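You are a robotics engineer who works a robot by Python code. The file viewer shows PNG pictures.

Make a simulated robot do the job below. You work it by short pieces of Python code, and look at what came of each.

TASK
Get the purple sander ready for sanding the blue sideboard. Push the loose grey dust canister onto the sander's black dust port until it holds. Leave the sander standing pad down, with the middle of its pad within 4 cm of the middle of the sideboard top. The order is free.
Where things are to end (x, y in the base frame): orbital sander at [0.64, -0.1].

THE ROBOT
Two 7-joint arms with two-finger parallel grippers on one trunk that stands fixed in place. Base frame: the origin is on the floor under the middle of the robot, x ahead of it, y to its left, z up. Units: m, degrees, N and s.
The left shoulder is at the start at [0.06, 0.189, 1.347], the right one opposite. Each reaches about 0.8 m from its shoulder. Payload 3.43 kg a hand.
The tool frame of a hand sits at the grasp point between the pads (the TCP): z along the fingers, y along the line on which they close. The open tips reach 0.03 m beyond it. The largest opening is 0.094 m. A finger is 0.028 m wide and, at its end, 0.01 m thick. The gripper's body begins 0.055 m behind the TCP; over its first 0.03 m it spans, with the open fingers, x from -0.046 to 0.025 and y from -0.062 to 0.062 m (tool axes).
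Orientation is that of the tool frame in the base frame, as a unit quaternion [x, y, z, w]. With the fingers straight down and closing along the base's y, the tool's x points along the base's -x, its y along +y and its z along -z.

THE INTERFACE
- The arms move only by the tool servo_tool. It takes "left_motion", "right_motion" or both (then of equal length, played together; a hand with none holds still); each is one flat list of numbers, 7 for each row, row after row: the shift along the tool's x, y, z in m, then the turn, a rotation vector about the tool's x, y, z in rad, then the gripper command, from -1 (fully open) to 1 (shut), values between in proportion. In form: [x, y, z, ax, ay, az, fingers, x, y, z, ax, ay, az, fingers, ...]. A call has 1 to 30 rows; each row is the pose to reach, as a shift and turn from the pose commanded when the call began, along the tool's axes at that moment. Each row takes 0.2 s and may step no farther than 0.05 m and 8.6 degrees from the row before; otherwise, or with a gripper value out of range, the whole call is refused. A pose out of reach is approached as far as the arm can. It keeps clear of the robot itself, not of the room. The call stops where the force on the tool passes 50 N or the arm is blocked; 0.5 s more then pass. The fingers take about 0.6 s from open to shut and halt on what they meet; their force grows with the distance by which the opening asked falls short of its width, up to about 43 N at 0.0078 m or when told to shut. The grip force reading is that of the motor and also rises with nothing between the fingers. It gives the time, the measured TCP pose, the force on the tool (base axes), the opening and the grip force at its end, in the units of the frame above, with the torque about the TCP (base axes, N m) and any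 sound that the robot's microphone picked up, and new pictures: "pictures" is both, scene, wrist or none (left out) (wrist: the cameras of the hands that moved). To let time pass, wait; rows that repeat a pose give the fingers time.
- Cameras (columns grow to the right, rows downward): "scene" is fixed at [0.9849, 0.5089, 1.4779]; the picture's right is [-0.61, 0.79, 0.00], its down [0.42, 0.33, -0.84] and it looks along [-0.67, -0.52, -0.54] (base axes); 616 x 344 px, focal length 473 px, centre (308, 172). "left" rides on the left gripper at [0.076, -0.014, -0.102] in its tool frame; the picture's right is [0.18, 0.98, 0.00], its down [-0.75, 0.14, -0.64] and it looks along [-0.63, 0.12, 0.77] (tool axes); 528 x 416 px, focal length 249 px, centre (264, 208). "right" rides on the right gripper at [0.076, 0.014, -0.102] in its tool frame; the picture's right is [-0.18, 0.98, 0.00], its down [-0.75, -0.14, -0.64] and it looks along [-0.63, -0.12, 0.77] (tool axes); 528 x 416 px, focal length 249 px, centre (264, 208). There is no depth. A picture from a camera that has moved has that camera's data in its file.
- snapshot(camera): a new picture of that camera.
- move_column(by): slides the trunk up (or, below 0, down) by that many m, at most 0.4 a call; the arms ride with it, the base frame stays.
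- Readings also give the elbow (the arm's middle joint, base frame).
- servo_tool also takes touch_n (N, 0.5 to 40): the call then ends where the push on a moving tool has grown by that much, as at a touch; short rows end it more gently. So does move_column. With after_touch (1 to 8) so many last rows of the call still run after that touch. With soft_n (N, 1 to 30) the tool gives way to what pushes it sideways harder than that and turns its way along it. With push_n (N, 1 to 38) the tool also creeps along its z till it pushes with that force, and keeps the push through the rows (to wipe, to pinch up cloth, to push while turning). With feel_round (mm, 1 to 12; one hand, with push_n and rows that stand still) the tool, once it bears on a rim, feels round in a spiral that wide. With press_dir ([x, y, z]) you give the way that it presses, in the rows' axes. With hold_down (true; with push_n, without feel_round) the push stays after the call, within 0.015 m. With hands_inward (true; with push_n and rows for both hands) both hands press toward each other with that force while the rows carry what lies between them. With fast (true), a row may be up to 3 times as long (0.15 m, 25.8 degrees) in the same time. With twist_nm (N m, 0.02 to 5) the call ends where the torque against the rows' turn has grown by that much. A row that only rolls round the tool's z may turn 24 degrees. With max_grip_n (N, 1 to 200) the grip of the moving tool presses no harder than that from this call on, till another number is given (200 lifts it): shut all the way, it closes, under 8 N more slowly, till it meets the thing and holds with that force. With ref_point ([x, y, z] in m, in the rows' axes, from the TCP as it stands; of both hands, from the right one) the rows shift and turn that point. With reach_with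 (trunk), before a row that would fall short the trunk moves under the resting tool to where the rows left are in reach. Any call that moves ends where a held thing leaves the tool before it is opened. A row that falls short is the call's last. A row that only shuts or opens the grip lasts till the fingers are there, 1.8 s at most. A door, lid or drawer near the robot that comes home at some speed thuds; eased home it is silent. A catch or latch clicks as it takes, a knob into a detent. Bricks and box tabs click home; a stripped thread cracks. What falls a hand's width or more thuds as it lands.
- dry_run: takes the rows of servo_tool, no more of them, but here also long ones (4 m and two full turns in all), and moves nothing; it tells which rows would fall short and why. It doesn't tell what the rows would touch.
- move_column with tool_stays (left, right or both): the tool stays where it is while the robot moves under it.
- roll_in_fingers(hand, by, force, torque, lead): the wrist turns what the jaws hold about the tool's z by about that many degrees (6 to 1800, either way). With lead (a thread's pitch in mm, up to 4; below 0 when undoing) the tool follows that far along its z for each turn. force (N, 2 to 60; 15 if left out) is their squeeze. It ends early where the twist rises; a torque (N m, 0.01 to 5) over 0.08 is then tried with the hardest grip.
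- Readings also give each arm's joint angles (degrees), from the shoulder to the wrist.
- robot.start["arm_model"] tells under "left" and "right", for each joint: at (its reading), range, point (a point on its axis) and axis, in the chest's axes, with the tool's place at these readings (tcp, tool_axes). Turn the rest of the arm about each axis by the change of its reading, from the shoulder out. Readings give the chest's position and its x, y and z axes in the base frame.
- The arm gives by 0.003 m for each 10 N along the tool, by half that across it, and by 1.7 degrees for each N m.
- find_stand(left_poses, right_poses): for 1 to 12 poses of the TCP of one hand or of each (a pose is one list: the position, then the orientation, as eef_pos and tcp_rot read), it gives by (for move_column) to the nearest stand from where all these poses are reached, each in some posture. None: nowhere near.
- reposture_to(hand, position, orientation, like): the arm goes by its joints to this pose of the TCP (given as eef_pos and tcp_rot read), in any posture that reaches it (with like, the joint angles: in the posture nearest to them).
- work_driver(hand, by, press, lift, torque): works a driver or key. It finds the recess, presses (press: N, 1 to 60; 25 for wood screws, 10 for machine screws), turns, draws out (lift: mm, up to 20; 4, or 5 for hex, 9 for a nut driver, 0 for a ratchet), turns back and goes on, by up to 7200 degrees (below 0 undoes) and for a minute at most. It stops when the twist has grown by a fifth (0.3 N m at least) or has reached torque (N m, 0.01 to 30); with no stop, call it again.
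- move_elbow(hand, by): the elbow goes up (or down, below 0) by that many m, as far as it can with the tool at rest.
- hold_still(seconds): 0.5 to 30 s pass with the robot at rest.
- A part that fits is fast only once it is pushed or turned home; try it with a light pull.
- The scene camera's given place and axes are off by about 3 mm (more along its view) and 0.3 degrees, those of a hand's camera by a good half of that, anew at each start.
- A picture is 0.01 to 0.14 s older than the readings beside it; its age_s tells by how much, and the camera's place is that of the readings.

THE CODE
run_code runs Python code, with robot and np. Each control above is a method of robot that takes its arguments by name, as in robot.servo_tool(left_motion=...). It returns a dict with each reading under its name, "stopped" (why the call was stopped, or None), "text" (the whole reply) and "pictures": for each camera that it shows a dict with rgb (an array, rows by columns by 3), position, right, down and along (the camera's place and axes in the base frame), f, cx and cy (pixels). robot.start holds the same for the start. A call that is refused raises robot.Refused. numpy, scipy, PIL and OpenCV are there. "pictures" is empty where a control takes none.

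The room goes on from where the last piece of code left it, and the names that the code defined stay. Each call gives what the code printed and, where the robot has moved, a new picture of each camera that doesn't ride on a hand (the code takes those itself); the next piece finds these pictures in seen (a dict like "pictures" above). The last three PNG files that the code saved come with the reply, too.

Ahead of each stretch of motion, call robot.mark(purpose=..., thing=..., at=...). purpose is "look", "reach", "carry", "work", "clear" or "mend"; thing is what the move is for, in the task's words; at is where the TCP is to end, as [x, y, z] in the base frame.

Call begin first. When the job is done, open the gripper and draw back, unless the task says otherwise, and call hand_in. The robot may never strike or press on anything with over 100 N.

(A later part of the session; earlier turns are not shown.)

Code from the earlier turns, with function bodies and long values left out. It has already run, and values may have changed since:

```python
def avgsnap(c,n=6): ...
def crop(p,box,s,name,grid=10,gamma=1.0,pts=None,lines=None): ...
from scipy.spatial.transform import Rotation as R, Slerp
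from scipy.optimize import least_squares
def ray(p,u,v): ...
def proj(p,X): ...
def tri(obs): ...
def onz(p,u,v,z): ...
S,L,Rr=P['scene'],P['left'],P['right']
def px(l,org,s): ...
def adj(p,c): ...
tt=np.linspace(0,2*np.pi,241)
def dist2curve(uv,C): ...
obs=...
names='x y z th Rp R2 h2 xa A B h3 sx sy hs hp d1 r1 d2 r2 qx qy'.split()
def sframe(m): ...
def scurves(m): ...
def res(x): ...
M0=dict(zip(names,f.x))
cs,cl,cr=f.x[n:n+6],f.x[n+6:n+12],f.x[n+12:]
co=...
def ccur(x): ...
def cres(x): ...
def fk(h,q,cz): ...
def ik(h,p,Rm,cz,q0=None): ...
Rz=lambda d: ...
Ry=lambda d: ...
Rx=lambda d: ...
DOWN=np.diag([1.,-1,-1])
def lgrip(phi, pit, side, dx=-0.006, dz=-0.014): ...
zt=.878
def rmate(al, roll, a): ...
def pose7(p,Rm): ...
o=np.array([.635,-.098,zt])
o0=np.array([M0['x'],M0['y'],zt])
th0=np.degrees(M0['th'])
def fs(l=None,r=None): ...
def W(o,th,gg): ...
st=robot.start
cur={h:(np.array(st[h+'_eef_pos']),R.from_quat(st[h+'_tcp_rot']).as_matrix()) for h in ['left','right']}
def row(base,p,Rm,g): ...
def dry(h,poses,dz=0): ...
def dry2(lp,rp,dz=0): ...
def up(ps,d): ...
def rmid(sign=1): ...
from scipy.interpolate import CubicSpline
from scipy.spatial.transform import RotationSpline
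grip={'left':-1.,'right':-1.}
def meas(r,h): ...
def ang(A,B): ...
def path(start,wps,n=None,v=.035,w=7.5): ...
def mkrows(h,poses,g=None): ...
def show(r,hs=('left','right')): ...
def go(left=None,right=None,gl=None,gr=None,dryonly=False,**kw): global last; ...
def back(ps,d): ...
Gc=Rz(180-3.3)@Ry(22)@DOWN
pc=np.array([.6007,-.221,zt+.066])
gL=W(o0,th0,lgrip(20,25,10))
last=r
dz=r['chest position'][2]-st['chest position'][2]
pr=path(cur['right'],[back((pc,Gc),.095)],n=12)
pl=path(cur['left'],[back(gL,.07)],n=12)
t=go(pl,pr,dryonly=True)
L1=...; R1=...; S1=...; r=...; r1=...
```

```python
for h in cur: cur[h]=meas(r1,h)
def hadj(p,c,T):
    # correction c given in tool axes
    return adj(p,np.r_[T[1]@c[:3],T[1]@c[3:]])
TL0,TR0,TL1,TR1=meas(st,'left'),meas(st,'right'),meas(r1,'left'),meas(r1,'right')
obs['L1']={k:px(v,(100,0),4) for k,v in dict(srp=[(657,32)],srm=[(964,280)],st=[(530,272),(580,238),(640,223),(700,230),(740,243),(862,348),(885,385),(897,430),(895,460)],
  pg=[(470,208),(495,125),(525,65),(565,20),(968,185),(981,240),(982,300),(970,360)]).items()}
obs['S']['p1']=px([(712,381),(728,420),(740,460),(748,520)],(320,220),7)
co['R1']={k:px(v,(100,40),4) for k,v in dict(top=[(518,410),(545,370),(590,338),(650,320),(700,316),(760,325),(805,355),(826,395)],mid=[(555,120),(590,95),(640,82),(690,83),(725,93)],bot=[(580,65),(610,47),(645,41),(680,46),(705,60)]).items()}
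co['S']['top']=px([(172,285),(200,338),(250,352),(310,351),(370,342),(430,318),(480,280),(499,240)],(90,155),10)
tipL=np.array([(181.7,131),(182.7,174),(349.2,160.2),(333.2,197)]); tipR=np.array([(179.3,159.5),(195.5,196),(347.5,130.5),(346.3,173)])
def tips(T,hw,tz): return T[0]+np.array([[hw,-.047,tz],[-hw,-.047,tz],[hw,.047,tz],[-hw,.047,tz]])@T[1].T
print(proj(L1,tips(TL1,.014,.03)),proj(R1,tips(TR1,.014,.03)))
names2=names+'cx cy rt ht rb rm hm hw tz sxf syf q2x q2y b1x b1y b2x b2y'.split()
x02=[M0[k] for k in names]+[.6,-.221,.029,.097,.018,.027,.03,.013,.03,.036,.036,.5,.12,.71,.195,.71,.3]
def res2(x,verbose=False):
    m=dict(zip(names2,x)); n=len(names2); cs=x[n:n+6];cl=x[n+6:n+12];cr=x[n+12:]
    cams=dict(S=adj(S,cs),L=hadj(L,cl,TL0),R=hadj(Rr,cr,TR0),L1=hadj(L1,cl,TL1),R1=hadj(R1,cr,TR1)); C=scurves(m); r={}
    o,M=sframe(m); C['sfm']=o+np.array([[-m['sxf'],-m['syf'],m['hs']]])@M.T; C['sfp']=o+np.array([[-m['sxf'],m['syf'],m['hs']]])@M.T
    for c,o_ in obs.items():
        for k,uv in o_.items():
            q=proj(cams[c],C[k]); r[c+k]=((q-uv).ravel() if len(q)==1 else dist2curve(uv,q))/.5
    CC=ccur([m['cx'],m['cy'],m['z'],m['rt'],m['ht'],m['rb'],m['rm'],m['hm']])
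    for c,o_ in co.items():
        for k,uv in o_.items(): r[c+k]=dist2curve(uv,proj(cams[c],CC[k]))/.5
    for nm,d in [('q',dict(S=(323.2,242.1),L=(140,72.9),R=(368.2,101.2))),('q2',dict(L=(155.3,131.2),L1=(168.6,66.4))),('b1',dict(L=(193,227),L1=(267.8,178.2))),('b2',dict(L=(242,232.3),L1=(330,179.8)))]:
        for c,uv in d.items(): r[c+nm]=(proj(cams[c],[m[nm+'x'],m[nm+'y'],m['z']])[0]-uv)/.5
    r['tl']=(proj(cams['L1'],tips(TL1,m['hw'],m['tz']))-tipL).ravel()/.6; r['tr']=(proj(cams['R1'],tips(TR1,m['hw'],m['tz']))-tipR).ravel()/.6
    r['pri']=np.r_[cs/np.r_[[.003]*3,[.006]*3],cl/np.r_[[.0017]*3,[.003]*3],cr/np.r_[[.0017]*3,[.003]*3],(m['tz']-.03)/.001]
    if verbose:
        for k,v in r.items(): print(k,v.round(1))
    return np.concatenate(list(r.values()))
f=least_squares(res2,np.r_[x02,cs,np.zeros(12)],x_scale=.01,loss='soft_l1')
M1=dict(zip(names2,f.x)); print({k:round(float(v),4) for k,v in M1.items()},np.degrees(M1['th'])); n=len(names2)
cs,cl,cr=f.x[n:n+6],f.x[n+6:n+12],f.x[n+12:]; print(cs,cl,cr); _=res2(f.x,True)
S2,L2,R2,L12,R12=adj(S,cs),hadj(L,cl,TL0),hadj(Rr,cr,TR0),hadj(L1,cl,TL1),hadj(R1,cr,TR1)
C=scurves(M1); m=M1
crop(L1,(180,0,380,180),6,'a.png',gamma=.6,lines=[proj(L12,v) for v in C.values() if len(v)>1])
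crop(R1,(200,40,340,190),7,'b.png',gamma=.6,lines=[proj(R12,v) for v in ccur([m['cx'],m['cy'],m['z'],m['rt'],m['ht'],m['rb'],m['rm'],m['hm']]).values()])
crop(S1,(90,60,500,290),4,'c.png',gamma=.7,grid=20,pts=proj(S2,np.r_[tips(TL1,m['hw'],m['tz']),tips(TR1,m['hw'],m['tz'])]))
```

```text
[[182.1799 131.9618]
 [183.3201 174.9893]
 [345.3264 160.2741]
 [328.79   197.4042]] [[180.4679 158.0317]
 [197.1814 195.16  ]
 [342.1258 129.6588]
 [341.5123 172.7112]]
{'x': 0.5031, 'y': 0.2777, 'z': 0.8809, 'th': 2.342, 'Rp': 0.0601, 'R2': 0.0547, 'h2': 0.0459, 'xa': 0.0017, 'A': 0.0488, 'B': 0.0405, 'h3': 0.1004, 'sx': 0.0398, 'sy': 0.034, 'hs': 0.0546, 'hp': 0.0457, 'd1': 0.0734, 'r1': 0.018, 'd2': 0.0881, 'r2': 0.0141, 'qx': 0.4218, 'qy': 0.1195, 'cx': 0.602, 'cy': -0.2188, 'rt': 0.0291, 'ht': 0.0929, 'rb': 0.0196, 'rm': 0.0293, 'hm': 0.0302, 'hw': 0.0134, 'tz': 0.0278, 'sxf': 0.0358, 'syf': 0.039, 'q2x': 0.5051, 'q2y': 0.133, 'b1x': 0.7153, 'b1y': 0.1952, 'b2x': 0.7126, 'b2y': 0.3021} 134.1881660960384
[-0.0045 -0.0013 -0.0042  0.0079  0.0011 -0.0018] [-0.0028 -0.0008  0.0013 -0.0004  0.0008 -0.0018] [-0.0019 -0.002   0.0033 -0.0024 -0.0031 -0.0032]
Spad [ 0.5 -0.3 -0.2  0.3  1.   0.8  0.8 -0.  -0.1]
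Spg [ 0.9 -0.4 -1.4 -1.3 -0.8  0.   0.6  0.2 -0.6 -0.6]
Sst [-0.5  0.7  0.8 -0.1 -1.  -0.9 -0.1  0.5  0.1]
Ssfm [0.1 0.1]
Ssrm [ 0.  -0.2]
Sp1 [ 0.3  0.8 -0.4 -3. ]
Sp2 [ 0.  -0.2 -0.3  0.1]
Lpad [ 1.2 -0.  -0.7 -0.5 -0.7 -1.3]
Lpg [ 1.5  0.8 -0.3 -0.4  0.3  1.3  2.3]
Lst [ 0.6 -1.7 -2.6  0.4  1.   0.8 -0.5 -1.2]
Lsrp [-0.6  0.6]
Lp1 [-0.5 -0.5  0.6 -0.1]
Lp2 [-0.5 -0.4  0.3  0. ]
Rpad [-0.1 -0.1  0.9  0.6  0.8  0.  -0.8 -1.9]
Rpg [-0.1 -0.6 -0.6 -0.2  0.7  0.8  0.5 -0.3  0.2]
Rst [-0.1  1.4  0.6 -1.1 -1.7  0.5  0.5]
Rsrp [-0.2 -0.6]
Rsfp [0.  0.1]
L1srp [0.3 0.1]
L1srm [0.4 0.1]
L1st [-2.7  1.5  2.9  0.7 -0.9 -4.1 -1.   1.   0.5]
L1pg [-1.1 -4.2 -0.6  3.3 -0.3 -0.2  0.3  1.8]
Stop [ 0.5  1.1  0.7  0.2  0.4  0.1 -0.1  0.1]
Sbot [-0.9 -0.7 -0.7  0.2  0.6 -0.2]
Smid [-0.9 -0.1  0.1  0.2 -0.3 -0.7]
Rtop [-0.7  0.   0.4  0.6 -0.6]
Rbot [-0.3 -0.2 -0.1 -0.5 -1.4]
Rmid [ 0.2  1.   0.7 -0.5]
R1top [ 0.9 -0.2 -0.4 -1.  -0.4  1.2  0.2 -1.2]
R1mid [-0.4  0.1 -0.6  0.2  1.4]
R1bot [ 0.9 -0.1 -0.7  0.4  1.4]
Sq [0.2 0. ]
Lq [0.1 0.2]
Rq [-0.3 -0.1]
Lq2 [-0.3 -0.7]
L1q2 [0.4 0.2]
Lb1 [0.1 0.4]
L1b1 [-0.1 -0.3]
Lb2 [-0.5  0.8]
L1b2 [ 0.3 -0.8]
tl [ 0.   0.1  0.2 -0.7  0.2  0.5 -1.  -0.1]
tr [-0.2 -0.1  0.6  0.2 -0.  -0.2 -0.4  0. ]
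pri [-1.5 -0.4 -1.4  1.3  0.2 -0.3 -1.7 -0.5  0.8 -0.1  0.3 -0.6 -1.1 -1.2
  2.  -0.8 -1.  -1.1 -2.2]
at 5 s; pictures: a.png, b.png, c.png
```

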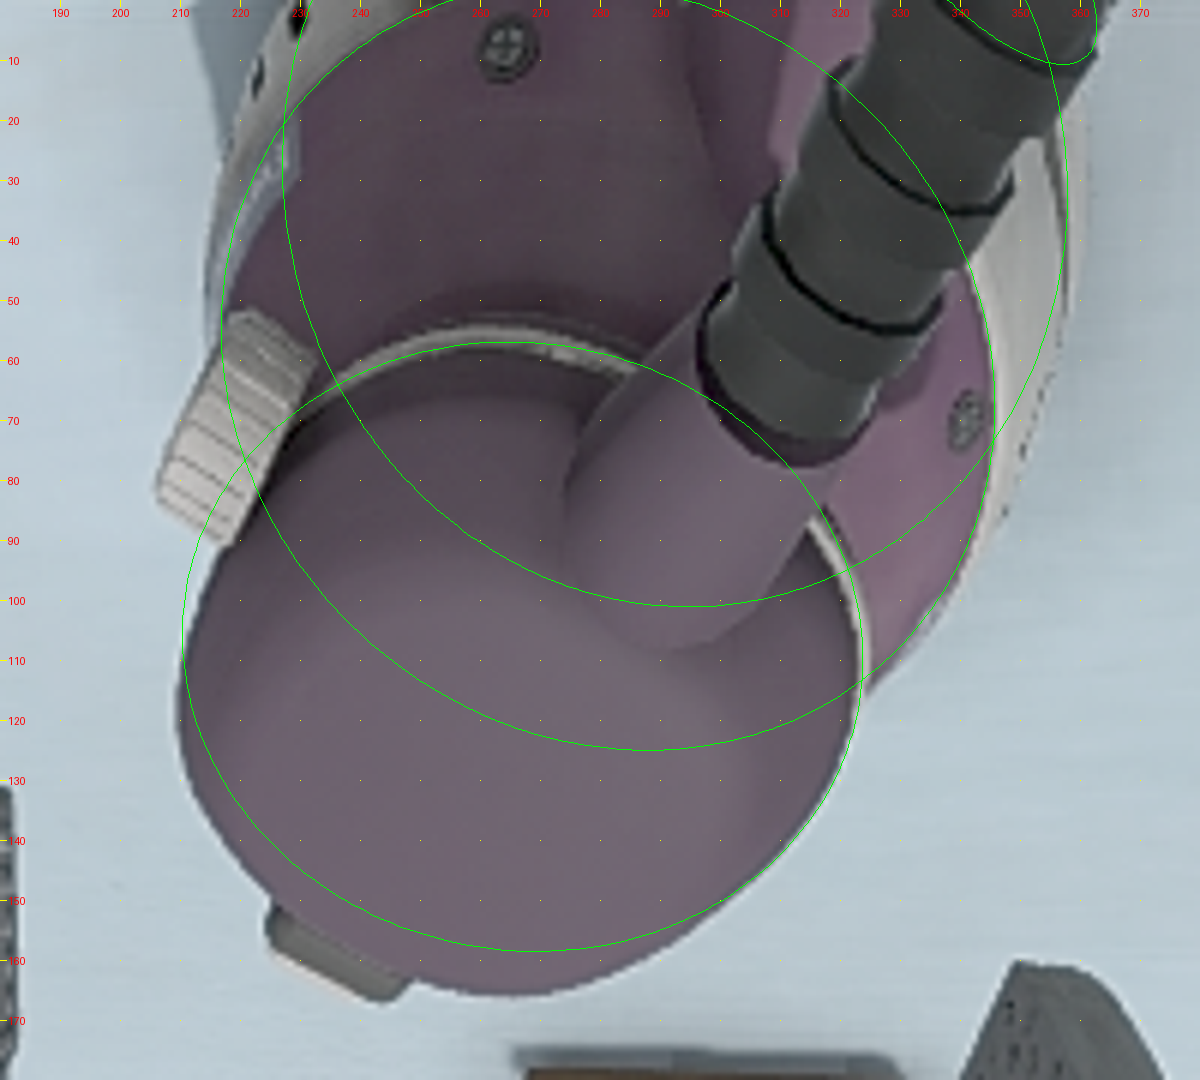

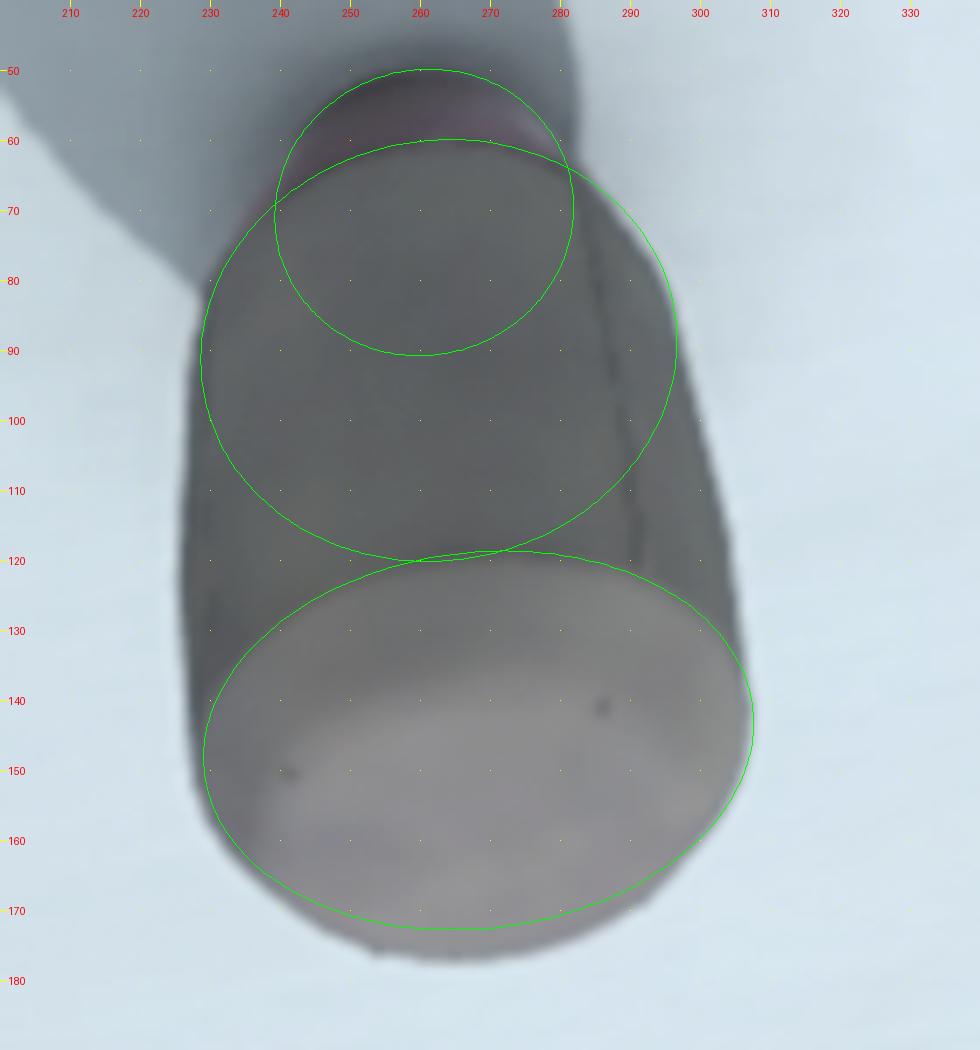

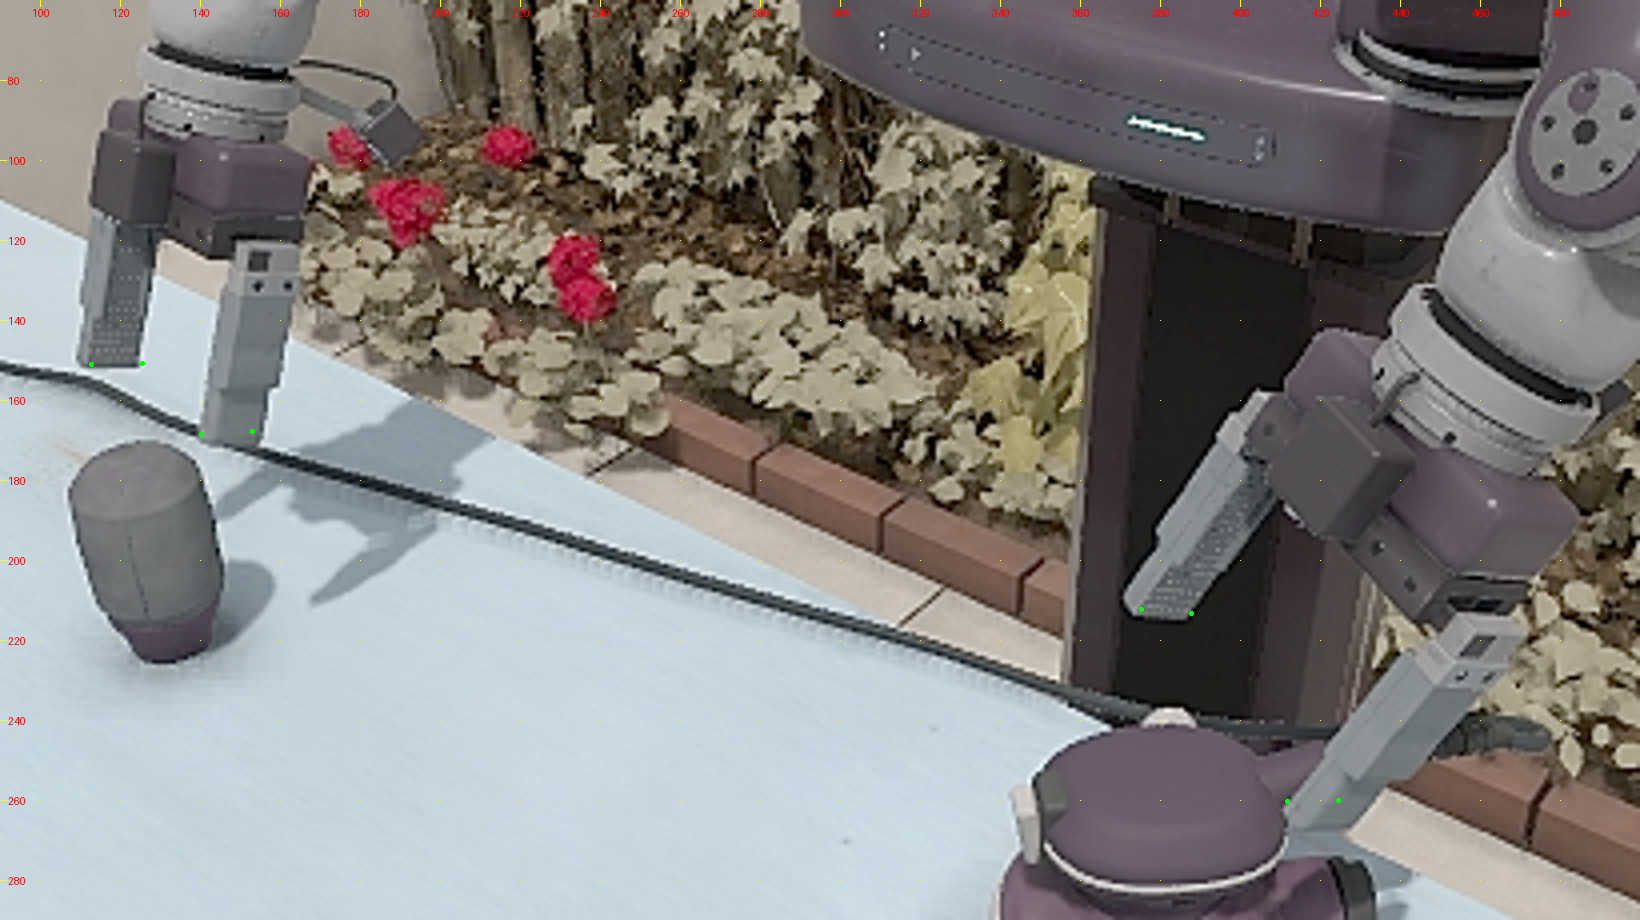

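```python
import cv2
zt=M1['z']; o0,Ms=sframe(M1); th0=np.degrees(M1['th'])
def hull(q):
    h=cv2.convexHull(q.astype(np.float32))[:,0,:].astype(float); return np.r_[h,h[:1]]
def dialpts(x): return np.r_[np.c_[x[0]+x[2]*np.cos(tt),x[3]+0*tt,x[1]+x[2]*np.sin(tt)],np.c_[x[0]+x[2]*np.cos(tt),x[4]+0*tt,x[1]+x[2]*np.sin(tt)]]
dob=[(L12,px([(235,313),(255,311),(290,335),(318,360),(225,548),(190,525),(157,497),(175,425),(205,360)],(180,0),6)),
 (L2,px([(216,570),(230,535),(265,503),(300,492),(325,505),(337,540),(260,612),(230,598)],(190,70),7)),
 (R2,px([(667,478),(690,432),(740,400),(800,388),(855,403),(879,452),(850,510),(760,548),(700,535)],(410,80),8))]
fd=least_squares(lambda x:np.concatenate([dist2curve(uv,hull(proj(c,dialpts(x)@Ms.T+o0))) for c,uv in dob]),[.015,.1,.011,.038,.046],x_scale=.01,diff_step=1e-3)
print(fd.x,fd.fun.round(1))
def lgrip(phi,pit,side,dx=-.006,dz=-.014):
    G=Rz(phi)@Rx(side)@Ry(pit)@DOWN
    return np.array([.002,0,.101])+G@np.array([dx,0,dz]),G
for phi,dx in [(20,-.006),(20,-.007),(23,-.005)]:
    g,G=lgrip(phi,25,10,dx,-.012); D=(dialpts(fd.x)-g)@G; H=((scurves(M1)['st']-o0)@Ms-g)@G
    print(phi,dx,'dial min x',D[:,0].min(),'contacts',H[H[:,1].argmin()],H[H[:,1].argmax()])
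```

```text
[0.0156 0.1005 0.0111 0.0371 0.0461] [ 0.2  0.4  0.3  0.1  0.4  0.7  1.  -0.5 -0.6  0.7  0.1 -0.1  0.3 -1.
  0.1 -0.3 -0.4 -0.1 -0.3 -0.2  0.2 -0.6  0.2 -0.5 -0.7 -0.7]
20 -0.006 dial min x 0.021228978959445935 contacts [ 0.0036 -0.0409  0.0217] [0.0084 0.0409 0.0036]
20 -0.007 dial min x 0.022228978959445936 contacts [ 0.0046 -0.0409  0.0217] [0.0094 0.0409 0.0036]
23 -0.005 dial min x 0.02173907925066149 contacts [ 0.0024 -0.0413  0.0219] [0.0076 0.0412 0.0034]
at 5 s; pictures: none, as the robot has not moved
```

```python
gg=lgrip(20,25,10,-.0052,-.012); gL=W(o0,th0,gg)
pc=np.array([M1['cx'],M1['cy'],zt+.065])
robot.mark(purpose='reach',thing='purple sander',at=[float(v) for v in gL[0]])
pl=path(cur['left'],[back(gL,.03),gL],n=8); pr=path(cur['right'],[back((pc,Gc),.04),(pc,Gc)],n=8)
r=go(pl,pr)
if r['stopped'] is None and np.linalg.norm(r['left_ft_force'])<4 and np.linalg.norm(r['right_ft_force'])<3:
    Lb,Rb=robot.snapshot(camera='left')['pictures']['left'],robot.snapshot(camera='right')['pictures']['right']; rb=r
    r=go([cur['left']],[cur['right']],1,1)
r2=r; L3,R3,S3=avgsnap('left',3),avgsnap('right',3),avgsnap('scene',3)
crop(L3,(60,0,480,300),3,'a.png',gamma=.6,grid=20); crop(R3,(100,40,440,300),4,'b.png',gamma=.7,grid=20); crop(S3,(60,100,520,344),3,'c.png',gamma=.7,grid=20)
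```

```text
t 7.5 stopped None chest [0.003, 0.0002, 1.2266]
left [0.5012 0.281  0.9939] err [-0.0012 -0.0003 -0.0009] 0.62 F [-0.6, -0.7, -0.5] T [0.0, 0.02, 0.0] w 0.0941 0.1 [22.8, 32.6, 31.6, 86.3, 54.7, 31.1, -95.2]
right [ 0.6019 -0.2218  0.9464] err [-0.0001 -0.003   0.0005] 0.24 F [0.5, -0.2, -0.2] T [0.0, -0.01, 0.03] w 0.094 0.2 [3.4, 47.1, 28.9, 68.8, -0.2, 13.0, 0.2]
  > left joints allow a turn about the tool's z of: [90.0, -270.0]
  > right joints allow a turn about the tool's z of: [170.0, -170.0]
t 8.6 stopped None chest [0.0039, 0.0004, 1.2251]
left [0.5016 0.2815 0.9937] err [-0.0008  0.0002 -0.0011] 0.71 F [0.1, 1.1, -0.5] T [-0.01, -0.01, 0.02] w 0.078 42.9 [23.1, 32.6, 31.9, 86.1, 55.5, 31.5, -96.0]
right [ 0.6035 -0.2215  0.9468] err [ 0.0015 -0.0027  0.0009] 0.32 F [0.1, 0.1, 0.4] T [-0.01, -0.02, 0.0] w 0.0611 42.3 [3.7, 47.1, 28.8, 68.7, 2.2, 13.1, -2.5]
  > left joints allow a turn about the tool's z of: [90.0, -270.0]
  > right joints allow a turn about the tool's z of: [170.0, -170.0]
at 9 s; pictures: scene, a.png, b.png, c.png
```

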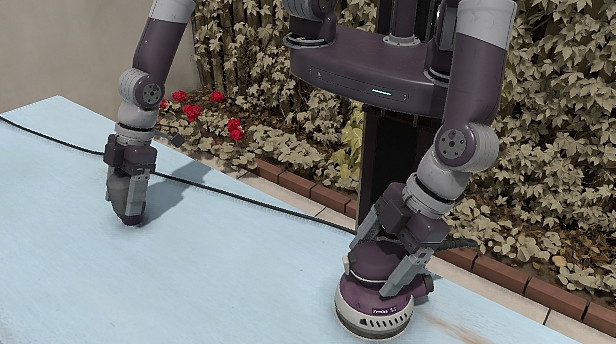

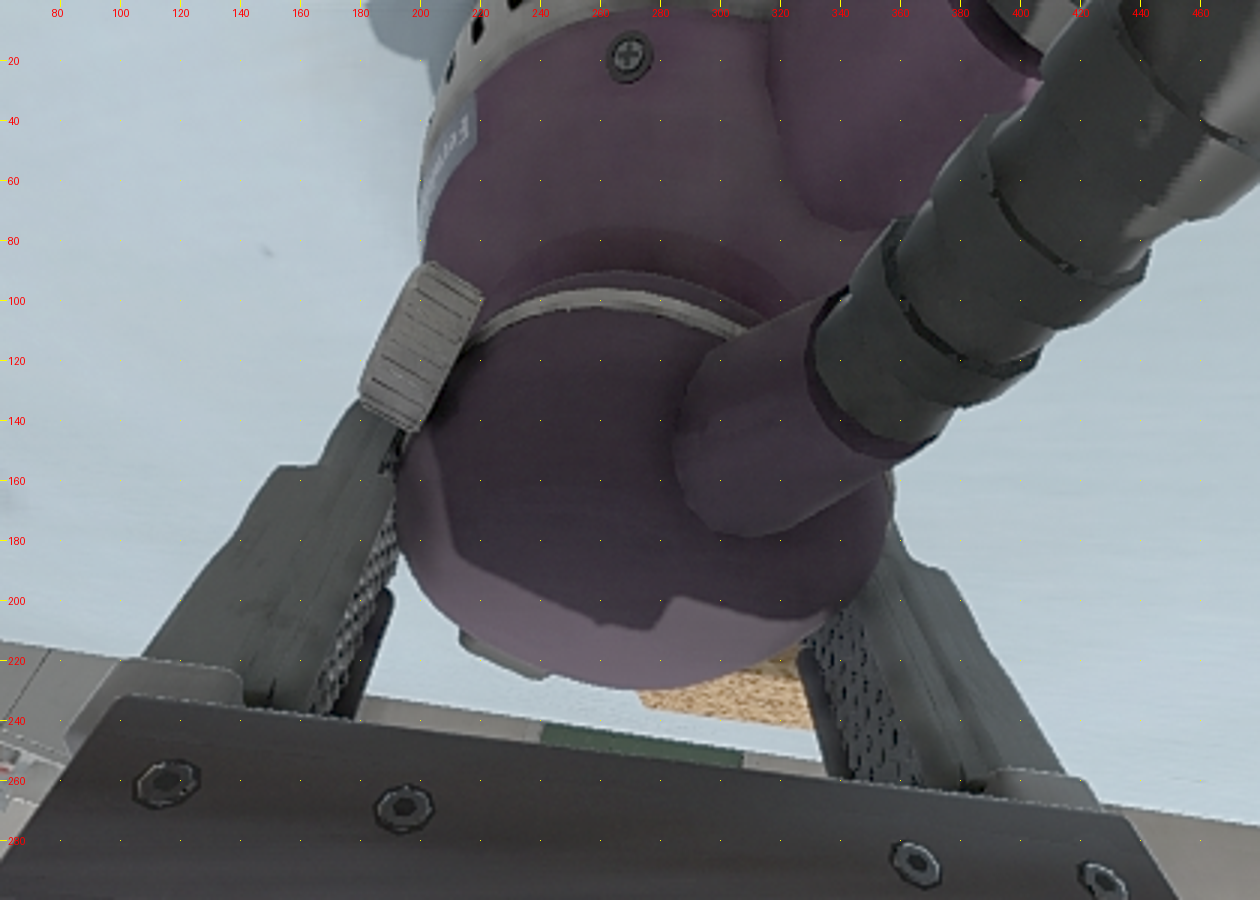

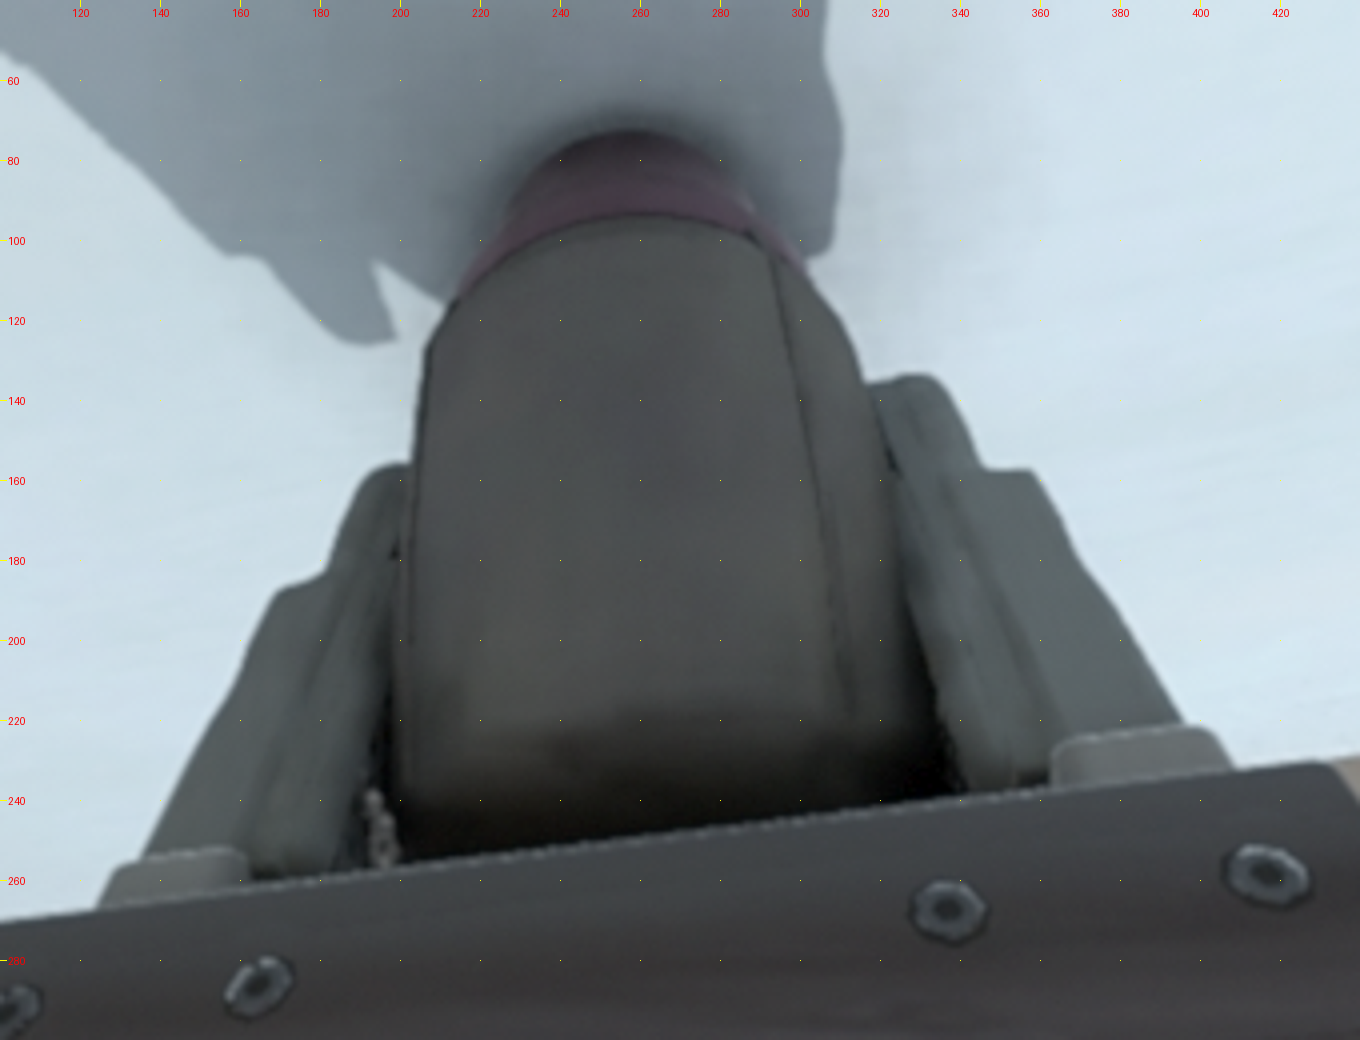

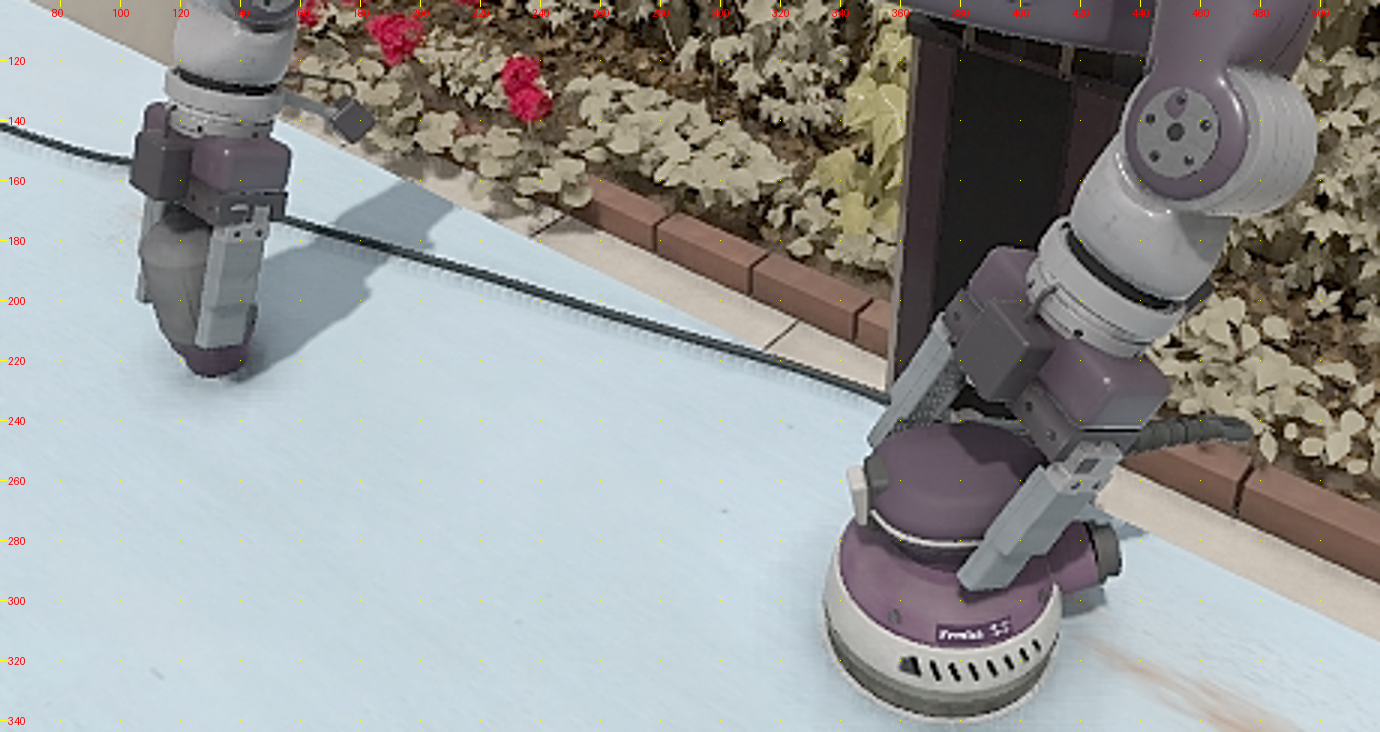

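```python
TL2,TR2=meas(r2,'left'),meas(r2,'right')
cz=1.2255
oT=np.array([.637,-.098,zt])
def rmate(al,roll,a,b=0,z=.0457):
    zz=np.array([-np.cos(np.radians(al)),0,-np.sin(np.radians(al))]); x=np.array([-np.sin(np.radians(al)),0,np.cos(np.radians(al))])
    return np.array([a,b,z]),Rx(roll)@np.c_[x,np.cross(zz,x),zz]
for th in [186,189,192]:
    for roll in [-14,-17]:
        print(th,roll,[ik('right',*W(oT,th,rmate(22,roll,a)),cz,[0,35,60,85,0,-70,-160])[0].round() for a in (.14,.175)])
thT=189
so=W(oT,thT,rmate(22,-24,.205,.065,.066)); qs,e=ik('right',*so,cz,[0,35,60,85,0,-70,-160]); print(so[0],qs,e)
q0,e=ik('right',*cur['right'],cz,r2['right_joint angles'])
def ease(n,k=.2):
    u=np.linspace(0,1,400); vel=np.clip(np.minimum(u,1-u)/k,0,1); c=np.cumsum(vel); c/=c[-1]; return np.interp(np.arange(1,n+1)/n,u,c)
sm=lambda x:(lambda t:t*t*(3-2*t))(np.clip(x,0,1))
N=30; pr=[];pl=[]
for i,s in enumerate(np.r_[0,ease(N-1,.14)]):
    q=q0+(qs-q0)*s; q[4]=q0[4]*(1-sm(s/.15))+qs[4]*sm((s-.3)/.7)
    p,Rm,_=fk('right',q,cz); u=(i+1)/N
    p[2]=cur['right'][0][2]+(so[0][2]-cur['right'][0][2])*s+.045*sm(u/.2)*(1-sm((u-.6)/.4))
    pr.append((p,Rm))
gh=(Rz(-th0)@(cur['left'][0]-o0),Rz(-th0)@cur['left'][1])
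for i in range(N):
    u=(i+1)/N; s=sm((u-.17)/.83)
    oo=o0+(oT-o0)*s+[0,0,.04*sm(u/.3)-.022*sm((u-.75)/.25)]
    pl.append(W(oo,th0+(thT-th0)*s**1.5,gh))
for ps,h in [(pl,'left'),(pr,'right')]:
    a=[cur[h]]+ps; print(h,max(np.linalg.norm(x[0]-y[0]) for x,y in zip(a,a[1:])),max(ang(x[1],y[1]) for x,y in zip(a,a[1:])))
print('cam z',min((p+Rm@[.09,.014,-.11])[2] for p,Rm in pr)-zt)
print(go(pl,pr,dryonly=True))
lp=pl[1::2]+[W(oT,thT,gh)]*3; rp=pr[1::2]+[so,W(oT,thT,rmate(22,-16,.17)),W(oT,thT,rmate(22,-16,.13))]
print(go(lp,rp,dryonly=True))
```

```text
186 -14 [array([  -8.,   41.,   63.,   82.,   -3.,  -75., -165.]), array([  -9.,   39.,   68.,   86.,   -3.,  -81., -166.])]
186 -17 [array([  -8.,   41.,   63.,   82.,   -5.,  -75., -162.]), array([  -8.,   39.,   68.,   86.,   -5.,  -81., -163.])]
189 -14 [array([  -5.,   41.,   63.,   82.,  -10.,  -75., -166.]), array([  -4.,   39.,   67.,   86.,  -10.,  -80., -167.])]
189 -17 [array([  -4.,   41.,   63.,   82.,  -12.,  -75., -163.]), array([  -3.,   39.,   67.,   86.,  -12.,  -81., -164.])]
192 -14 [array([  -1.,   41.,   63.,   82.,  -16.,  -74., -167.]), array([   1.,   39.,   67.,   86.,  -18.,  -79., -169.])]
192 -17 [array([   0.,   42.,   62.,   82.,  -18.,  -74., -164.]), array([   2.,   39.,   67.,   85.,  -20.,  -80., -166.])]
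[ 0.4447 -0.1943  0.9469] [  18.2381   35.1865   67.0144   90.7723  -34.5571  -80.4641 -162.1592] 0.00022040468225991013
left 0.02405729229438653 3.8357047337360806
right 0.013518375086397383 8.390352917114024
cam z 0.13660905926125
right hand would fall short: row 14, 15, 16, 17, 18, 19, 20, 21, 22, 23, 24, 25, 26, 27, 28, 29, 30 (row 14: joint 3 at its end (1 is at the shoulder); short by 0.004 m and 6.0 degrees; another posture of the arm reaches the last pose; with reach_with the robot looks for a place from which the rows are in reach)
every row is in reach
at 9 s; pictures: scene
```

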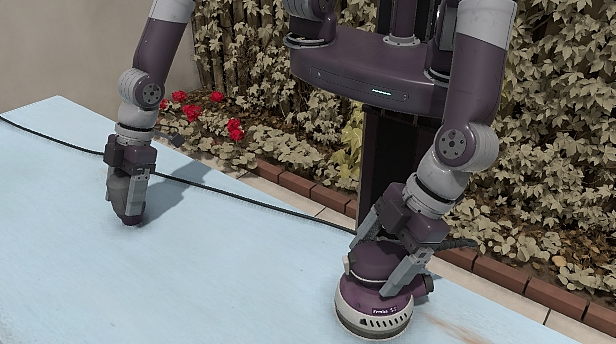

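```python
def rpath(s5,j5off=0,pw=1.,N=30):
    pr=[]
    for i,s in enumerate(np.r_[0,ease(N-1,.14)]):
        s2=1-(1-s)**pw
        q=q0+(qs-q0)*s2; q[6]=q0[6]+(qs[6]-q0[6])*s; k=sm((s-s5)/(1-s5))
        q[4]=q0[4]*(1-sm(s/.1))+qs[4]*k+j5off*sm(s/.1)*(1-k); q[0]=q0[0]+(qs[0]-q0[0])*k
        p,Rm,_=fk('right',q,cz); u=(i+1)/N
        p[2]=cur['right'][0][2]+(so[0][2]-cur['right'][0][2])*s+.045*sm(u/.2)*(1-sm((u-.6)/.4))
        pr.append((p,Rm))
    return pr
for s5,pw in [(.5,1),(.6,1),(.45,1.4)]:
    for off in [0,4,-4]:
        p_=rpath(s5,off,pw); a=[cur['right']]+p_
        print(s5,pw,off,round(max(ang(x[1],y[1]) for x,y in zip(a,a[1:])),2),go(pl,p_,dryonly=True)[:200])
```

```text
0.5 1 0 8.12 every row is in reach
0.5 1 4 8.51 every row is in reach
0.5 1 -4 7.73 every row is in reach
0.6 1 0 8.3 every row is in reach
0.6 1 4 8.77 every row is in reach
0.6 1 -4 7.83 every row is in reach
0.45 1.4 0 7.7 every row is in reach
0.45 1.4 4 8.03 every row is in reach
0.45 1.4 -4 7.68 right hand would fall short: row 12, 13, 14, 15, 16, 17, 18, 19, 20, 21, 22, 23, 24, 25, 26, 27, 28, 29, 30 (row 12: joint 3 at its end (1 is at the shoulder); short by 0.006 m and 6.0 degrees; anothe
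at 9 s; pictures: scene
```

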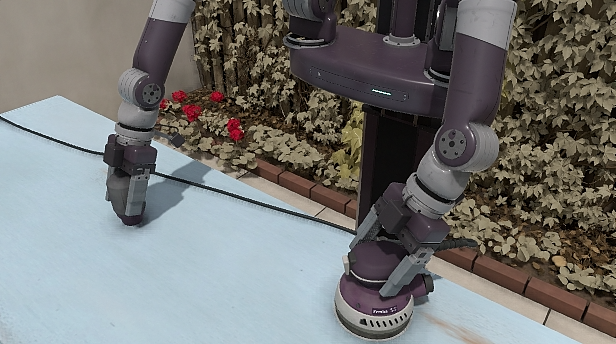

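```python
robot.mark(purpose='carry',thing='purple sander',at=[float(v) for v in W(oT,thT,gh)[0]])
r=go(path(cur['left'],[up(cur['left'],.032)],n=4),path(cur['right'],[up(cur['right'],.032)],n=4)); r4=r
L4,R4,S4=avgsnap('left',3),avgsnap('right',3),avgsnap('scene',3)
crop(L4,(60,0,480,300),3,'a.png',gamma=.6,grid=20); crop(R4,(100,40,440,300),4,'b.png',gamma=.7,grid=20); crop(S4,(60,100,520,344),3,'c.png',gamma=.7,grid=20)
```

```text
t 10.4 stopped None chest [0.0039, 0.0008, 1.2252]
left [0.5002 0.28   1.0263] err [-0.0022 -0.0013 -0.0005] 0.52 F [0.9, -0.8, -11.3] T [0.02, -0.1, 0.05] w 0.0779 42.9 [23.0, 29.0, 29.3, 89.0, 50.6, 33.2, -90.3]
right [ 0.6016 -0.2218  0.9775] err [-0.0004 -0.003  -0.0004] 0.32 F [0.0, 0.5, 0.0] T [0.01, -0.02, -0.01] w 0.061 42.7 [3.7, 42.5, 28.2, 71.2, 1.9, 15.7, -2.1]
  > left joints allow a turn about the tool's z of: [90.0, -270.0]
  > right joints allow a turn about the tool's z of: [170.0, -170.0]
at 10 s; pictures: scene, a.png, b.png, c.png
```

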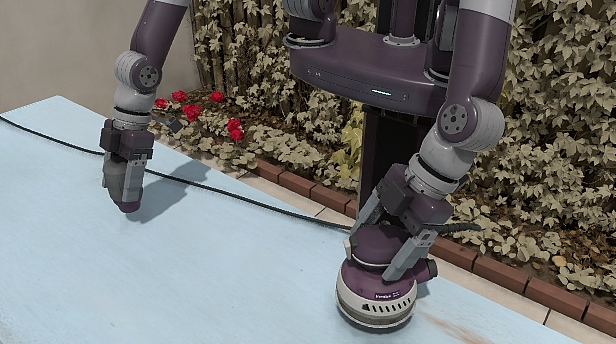

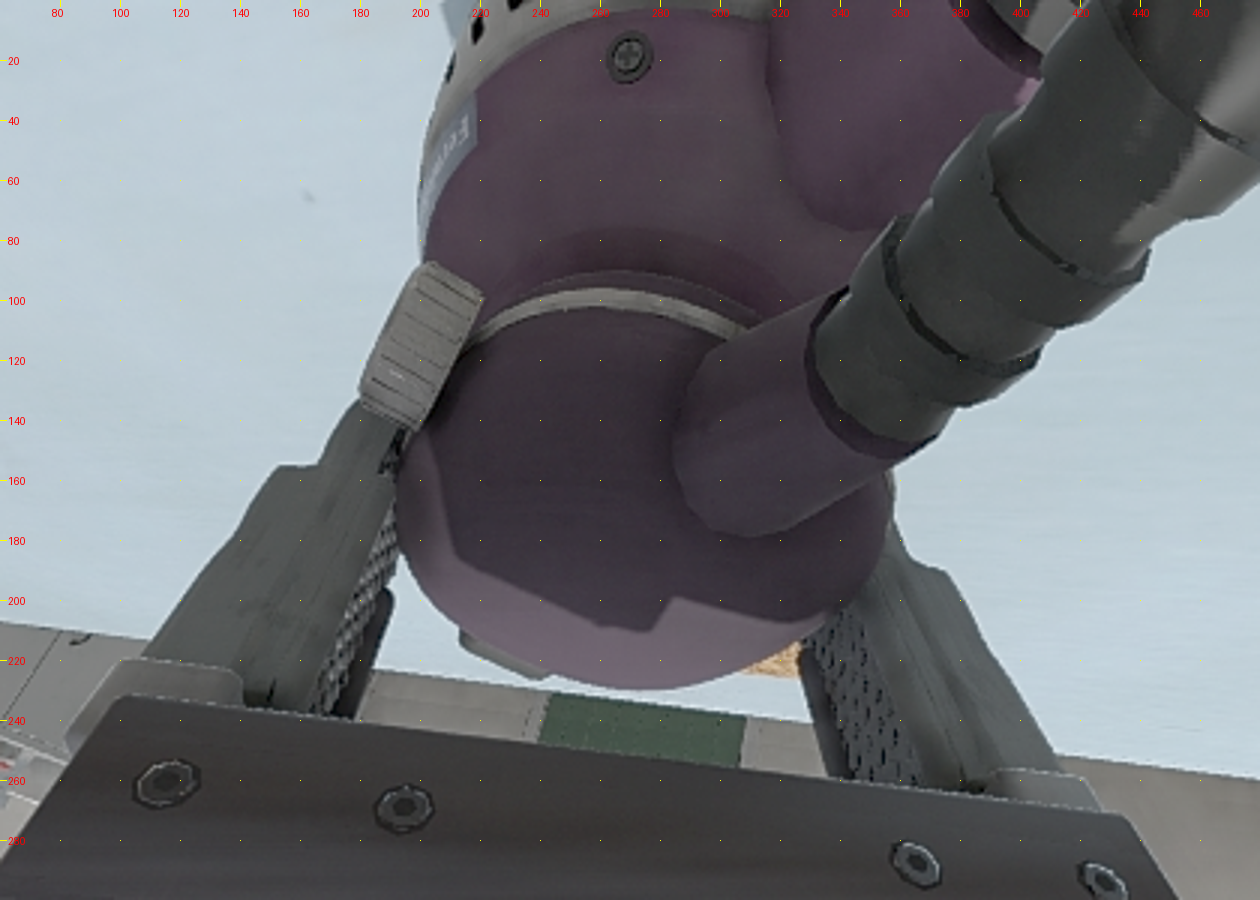

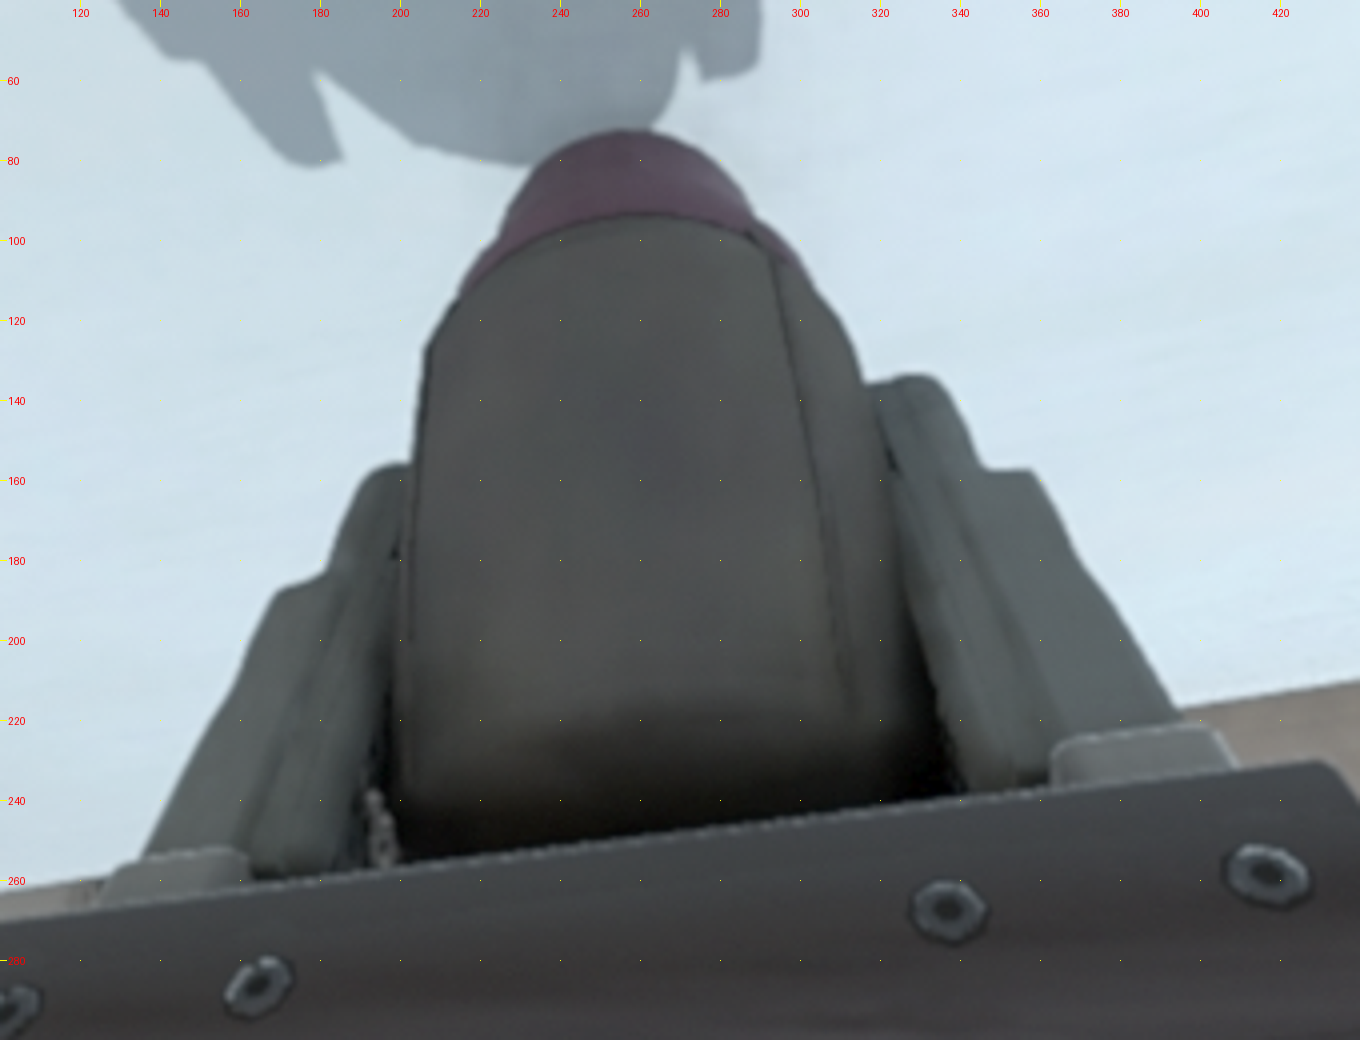

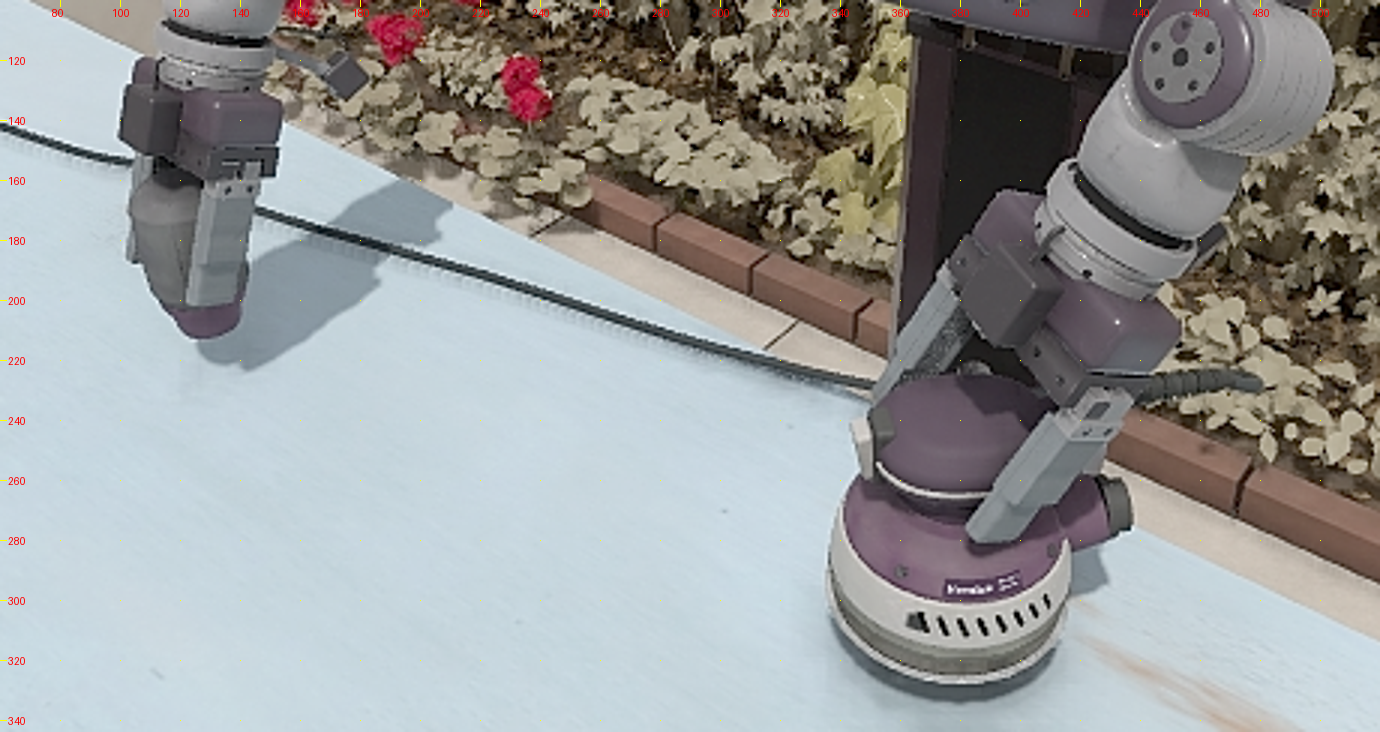

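```python
for h in cur: cur[h]=meas(r4,h)
gh=(Rz(-th0)@(TL2[0]-o0),Rz(-th0)@TL2[1])
q0,e=ik('right',*cur['right'],cz,r4['right_joint angles']); print(q0)
def rpath(s5,j5off=0,N=30):
    pr=[]
    for i,s in enumerate(ease(N,.14)):
        q=q0+(qs-q0)*s; k=sm((s-s5)/(1-s5))
        q[4]=q0[4]*(1-sm(s/.1))+qs[4]*k+j5off*sm(s/.1)*(1-k); q[0]=q0[0]+(qs[0]-q0[0])*k
        p,Rm,_=fk('right',q,cz); u=(i+1)/N
        p[2]=cur['right'][0][2]+(so[0][2]-cur['right'][0][2])*sm((u-.55)/.45)+.012*sm(u/.2)*(1-sm((u-.55)/.45))
        pr.append((p,Rm))
    return pr
pl=[]; e0=cur['left'][0]-W(o0,th0,gh)[0]
for i in range(N):
    u=(i+1)/N; s=sm(u)
    oo=o0+(oT-o0)*s+e0*[1-s,1-s,1]+[0,0,.012*sm(u/.25)-.032*sm((u-.7)/.3)]
    pl.append(W(oo,th0+(thT-th0)*s**1.5,gh))
ok=True
for off in [-3,4,1]:
    pr=rpath(.5,off); t=go(pl,pr,dryonly=True); print(off,t); ok&='every row' in t
if ok:
    r=go(pl,pr); r5=r
    L5,R5,S5=avgsnap('left',3),avgsnap('right',3),avgsnap('scene',3)
    crop(L5,(60,0,480,300),3,'a.png',gamma=.6,grid=20); crop(R5,(0,0,528,300),3,'b.png',gamma=.7,grid=20); crop(S5,(60,60,420,300),4,'c.png',gamma=.7,grid=20)
```

```text
[ 3.6684 43.6295 27.9228 70.3224  1.388  16.0762 -1.6696]
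-3 every row is in reach
4 every row is in reach
1 every row is in reach
t 17.5 stopped None chest [0.0055, -0.0012, 1.2274]
left [ 0.6352 -0.0952  1.0071] err [0.0022 0.0019 0.0008] 0.31 F [-0.6, 1.3, -11.3] T [0.1, -0.01, -0.2] w 0.0778 42.6 [-31.7, 73.7, -6.4, 53.8, -27.1, 40.2, 80.2]
right [ 0.446  -0.1933  0.9471] err [0.0013 0.001  0.0002] 0.1 F [1.0, -0.7, -0.5] T [0.06, 0.03, -0.04] w 0.061 42.5 [17.9, 34.3, 68.4, 90.1, -34.3, -80.6, -162.2]
  > left joints allow a turn about the tool's z of: [250.0, -90.0]
  > right joints allow a turn about the tool's z of: [340.0, -10.0]
at 18 s; pictures: scene, a.png, b.png, c.png
```

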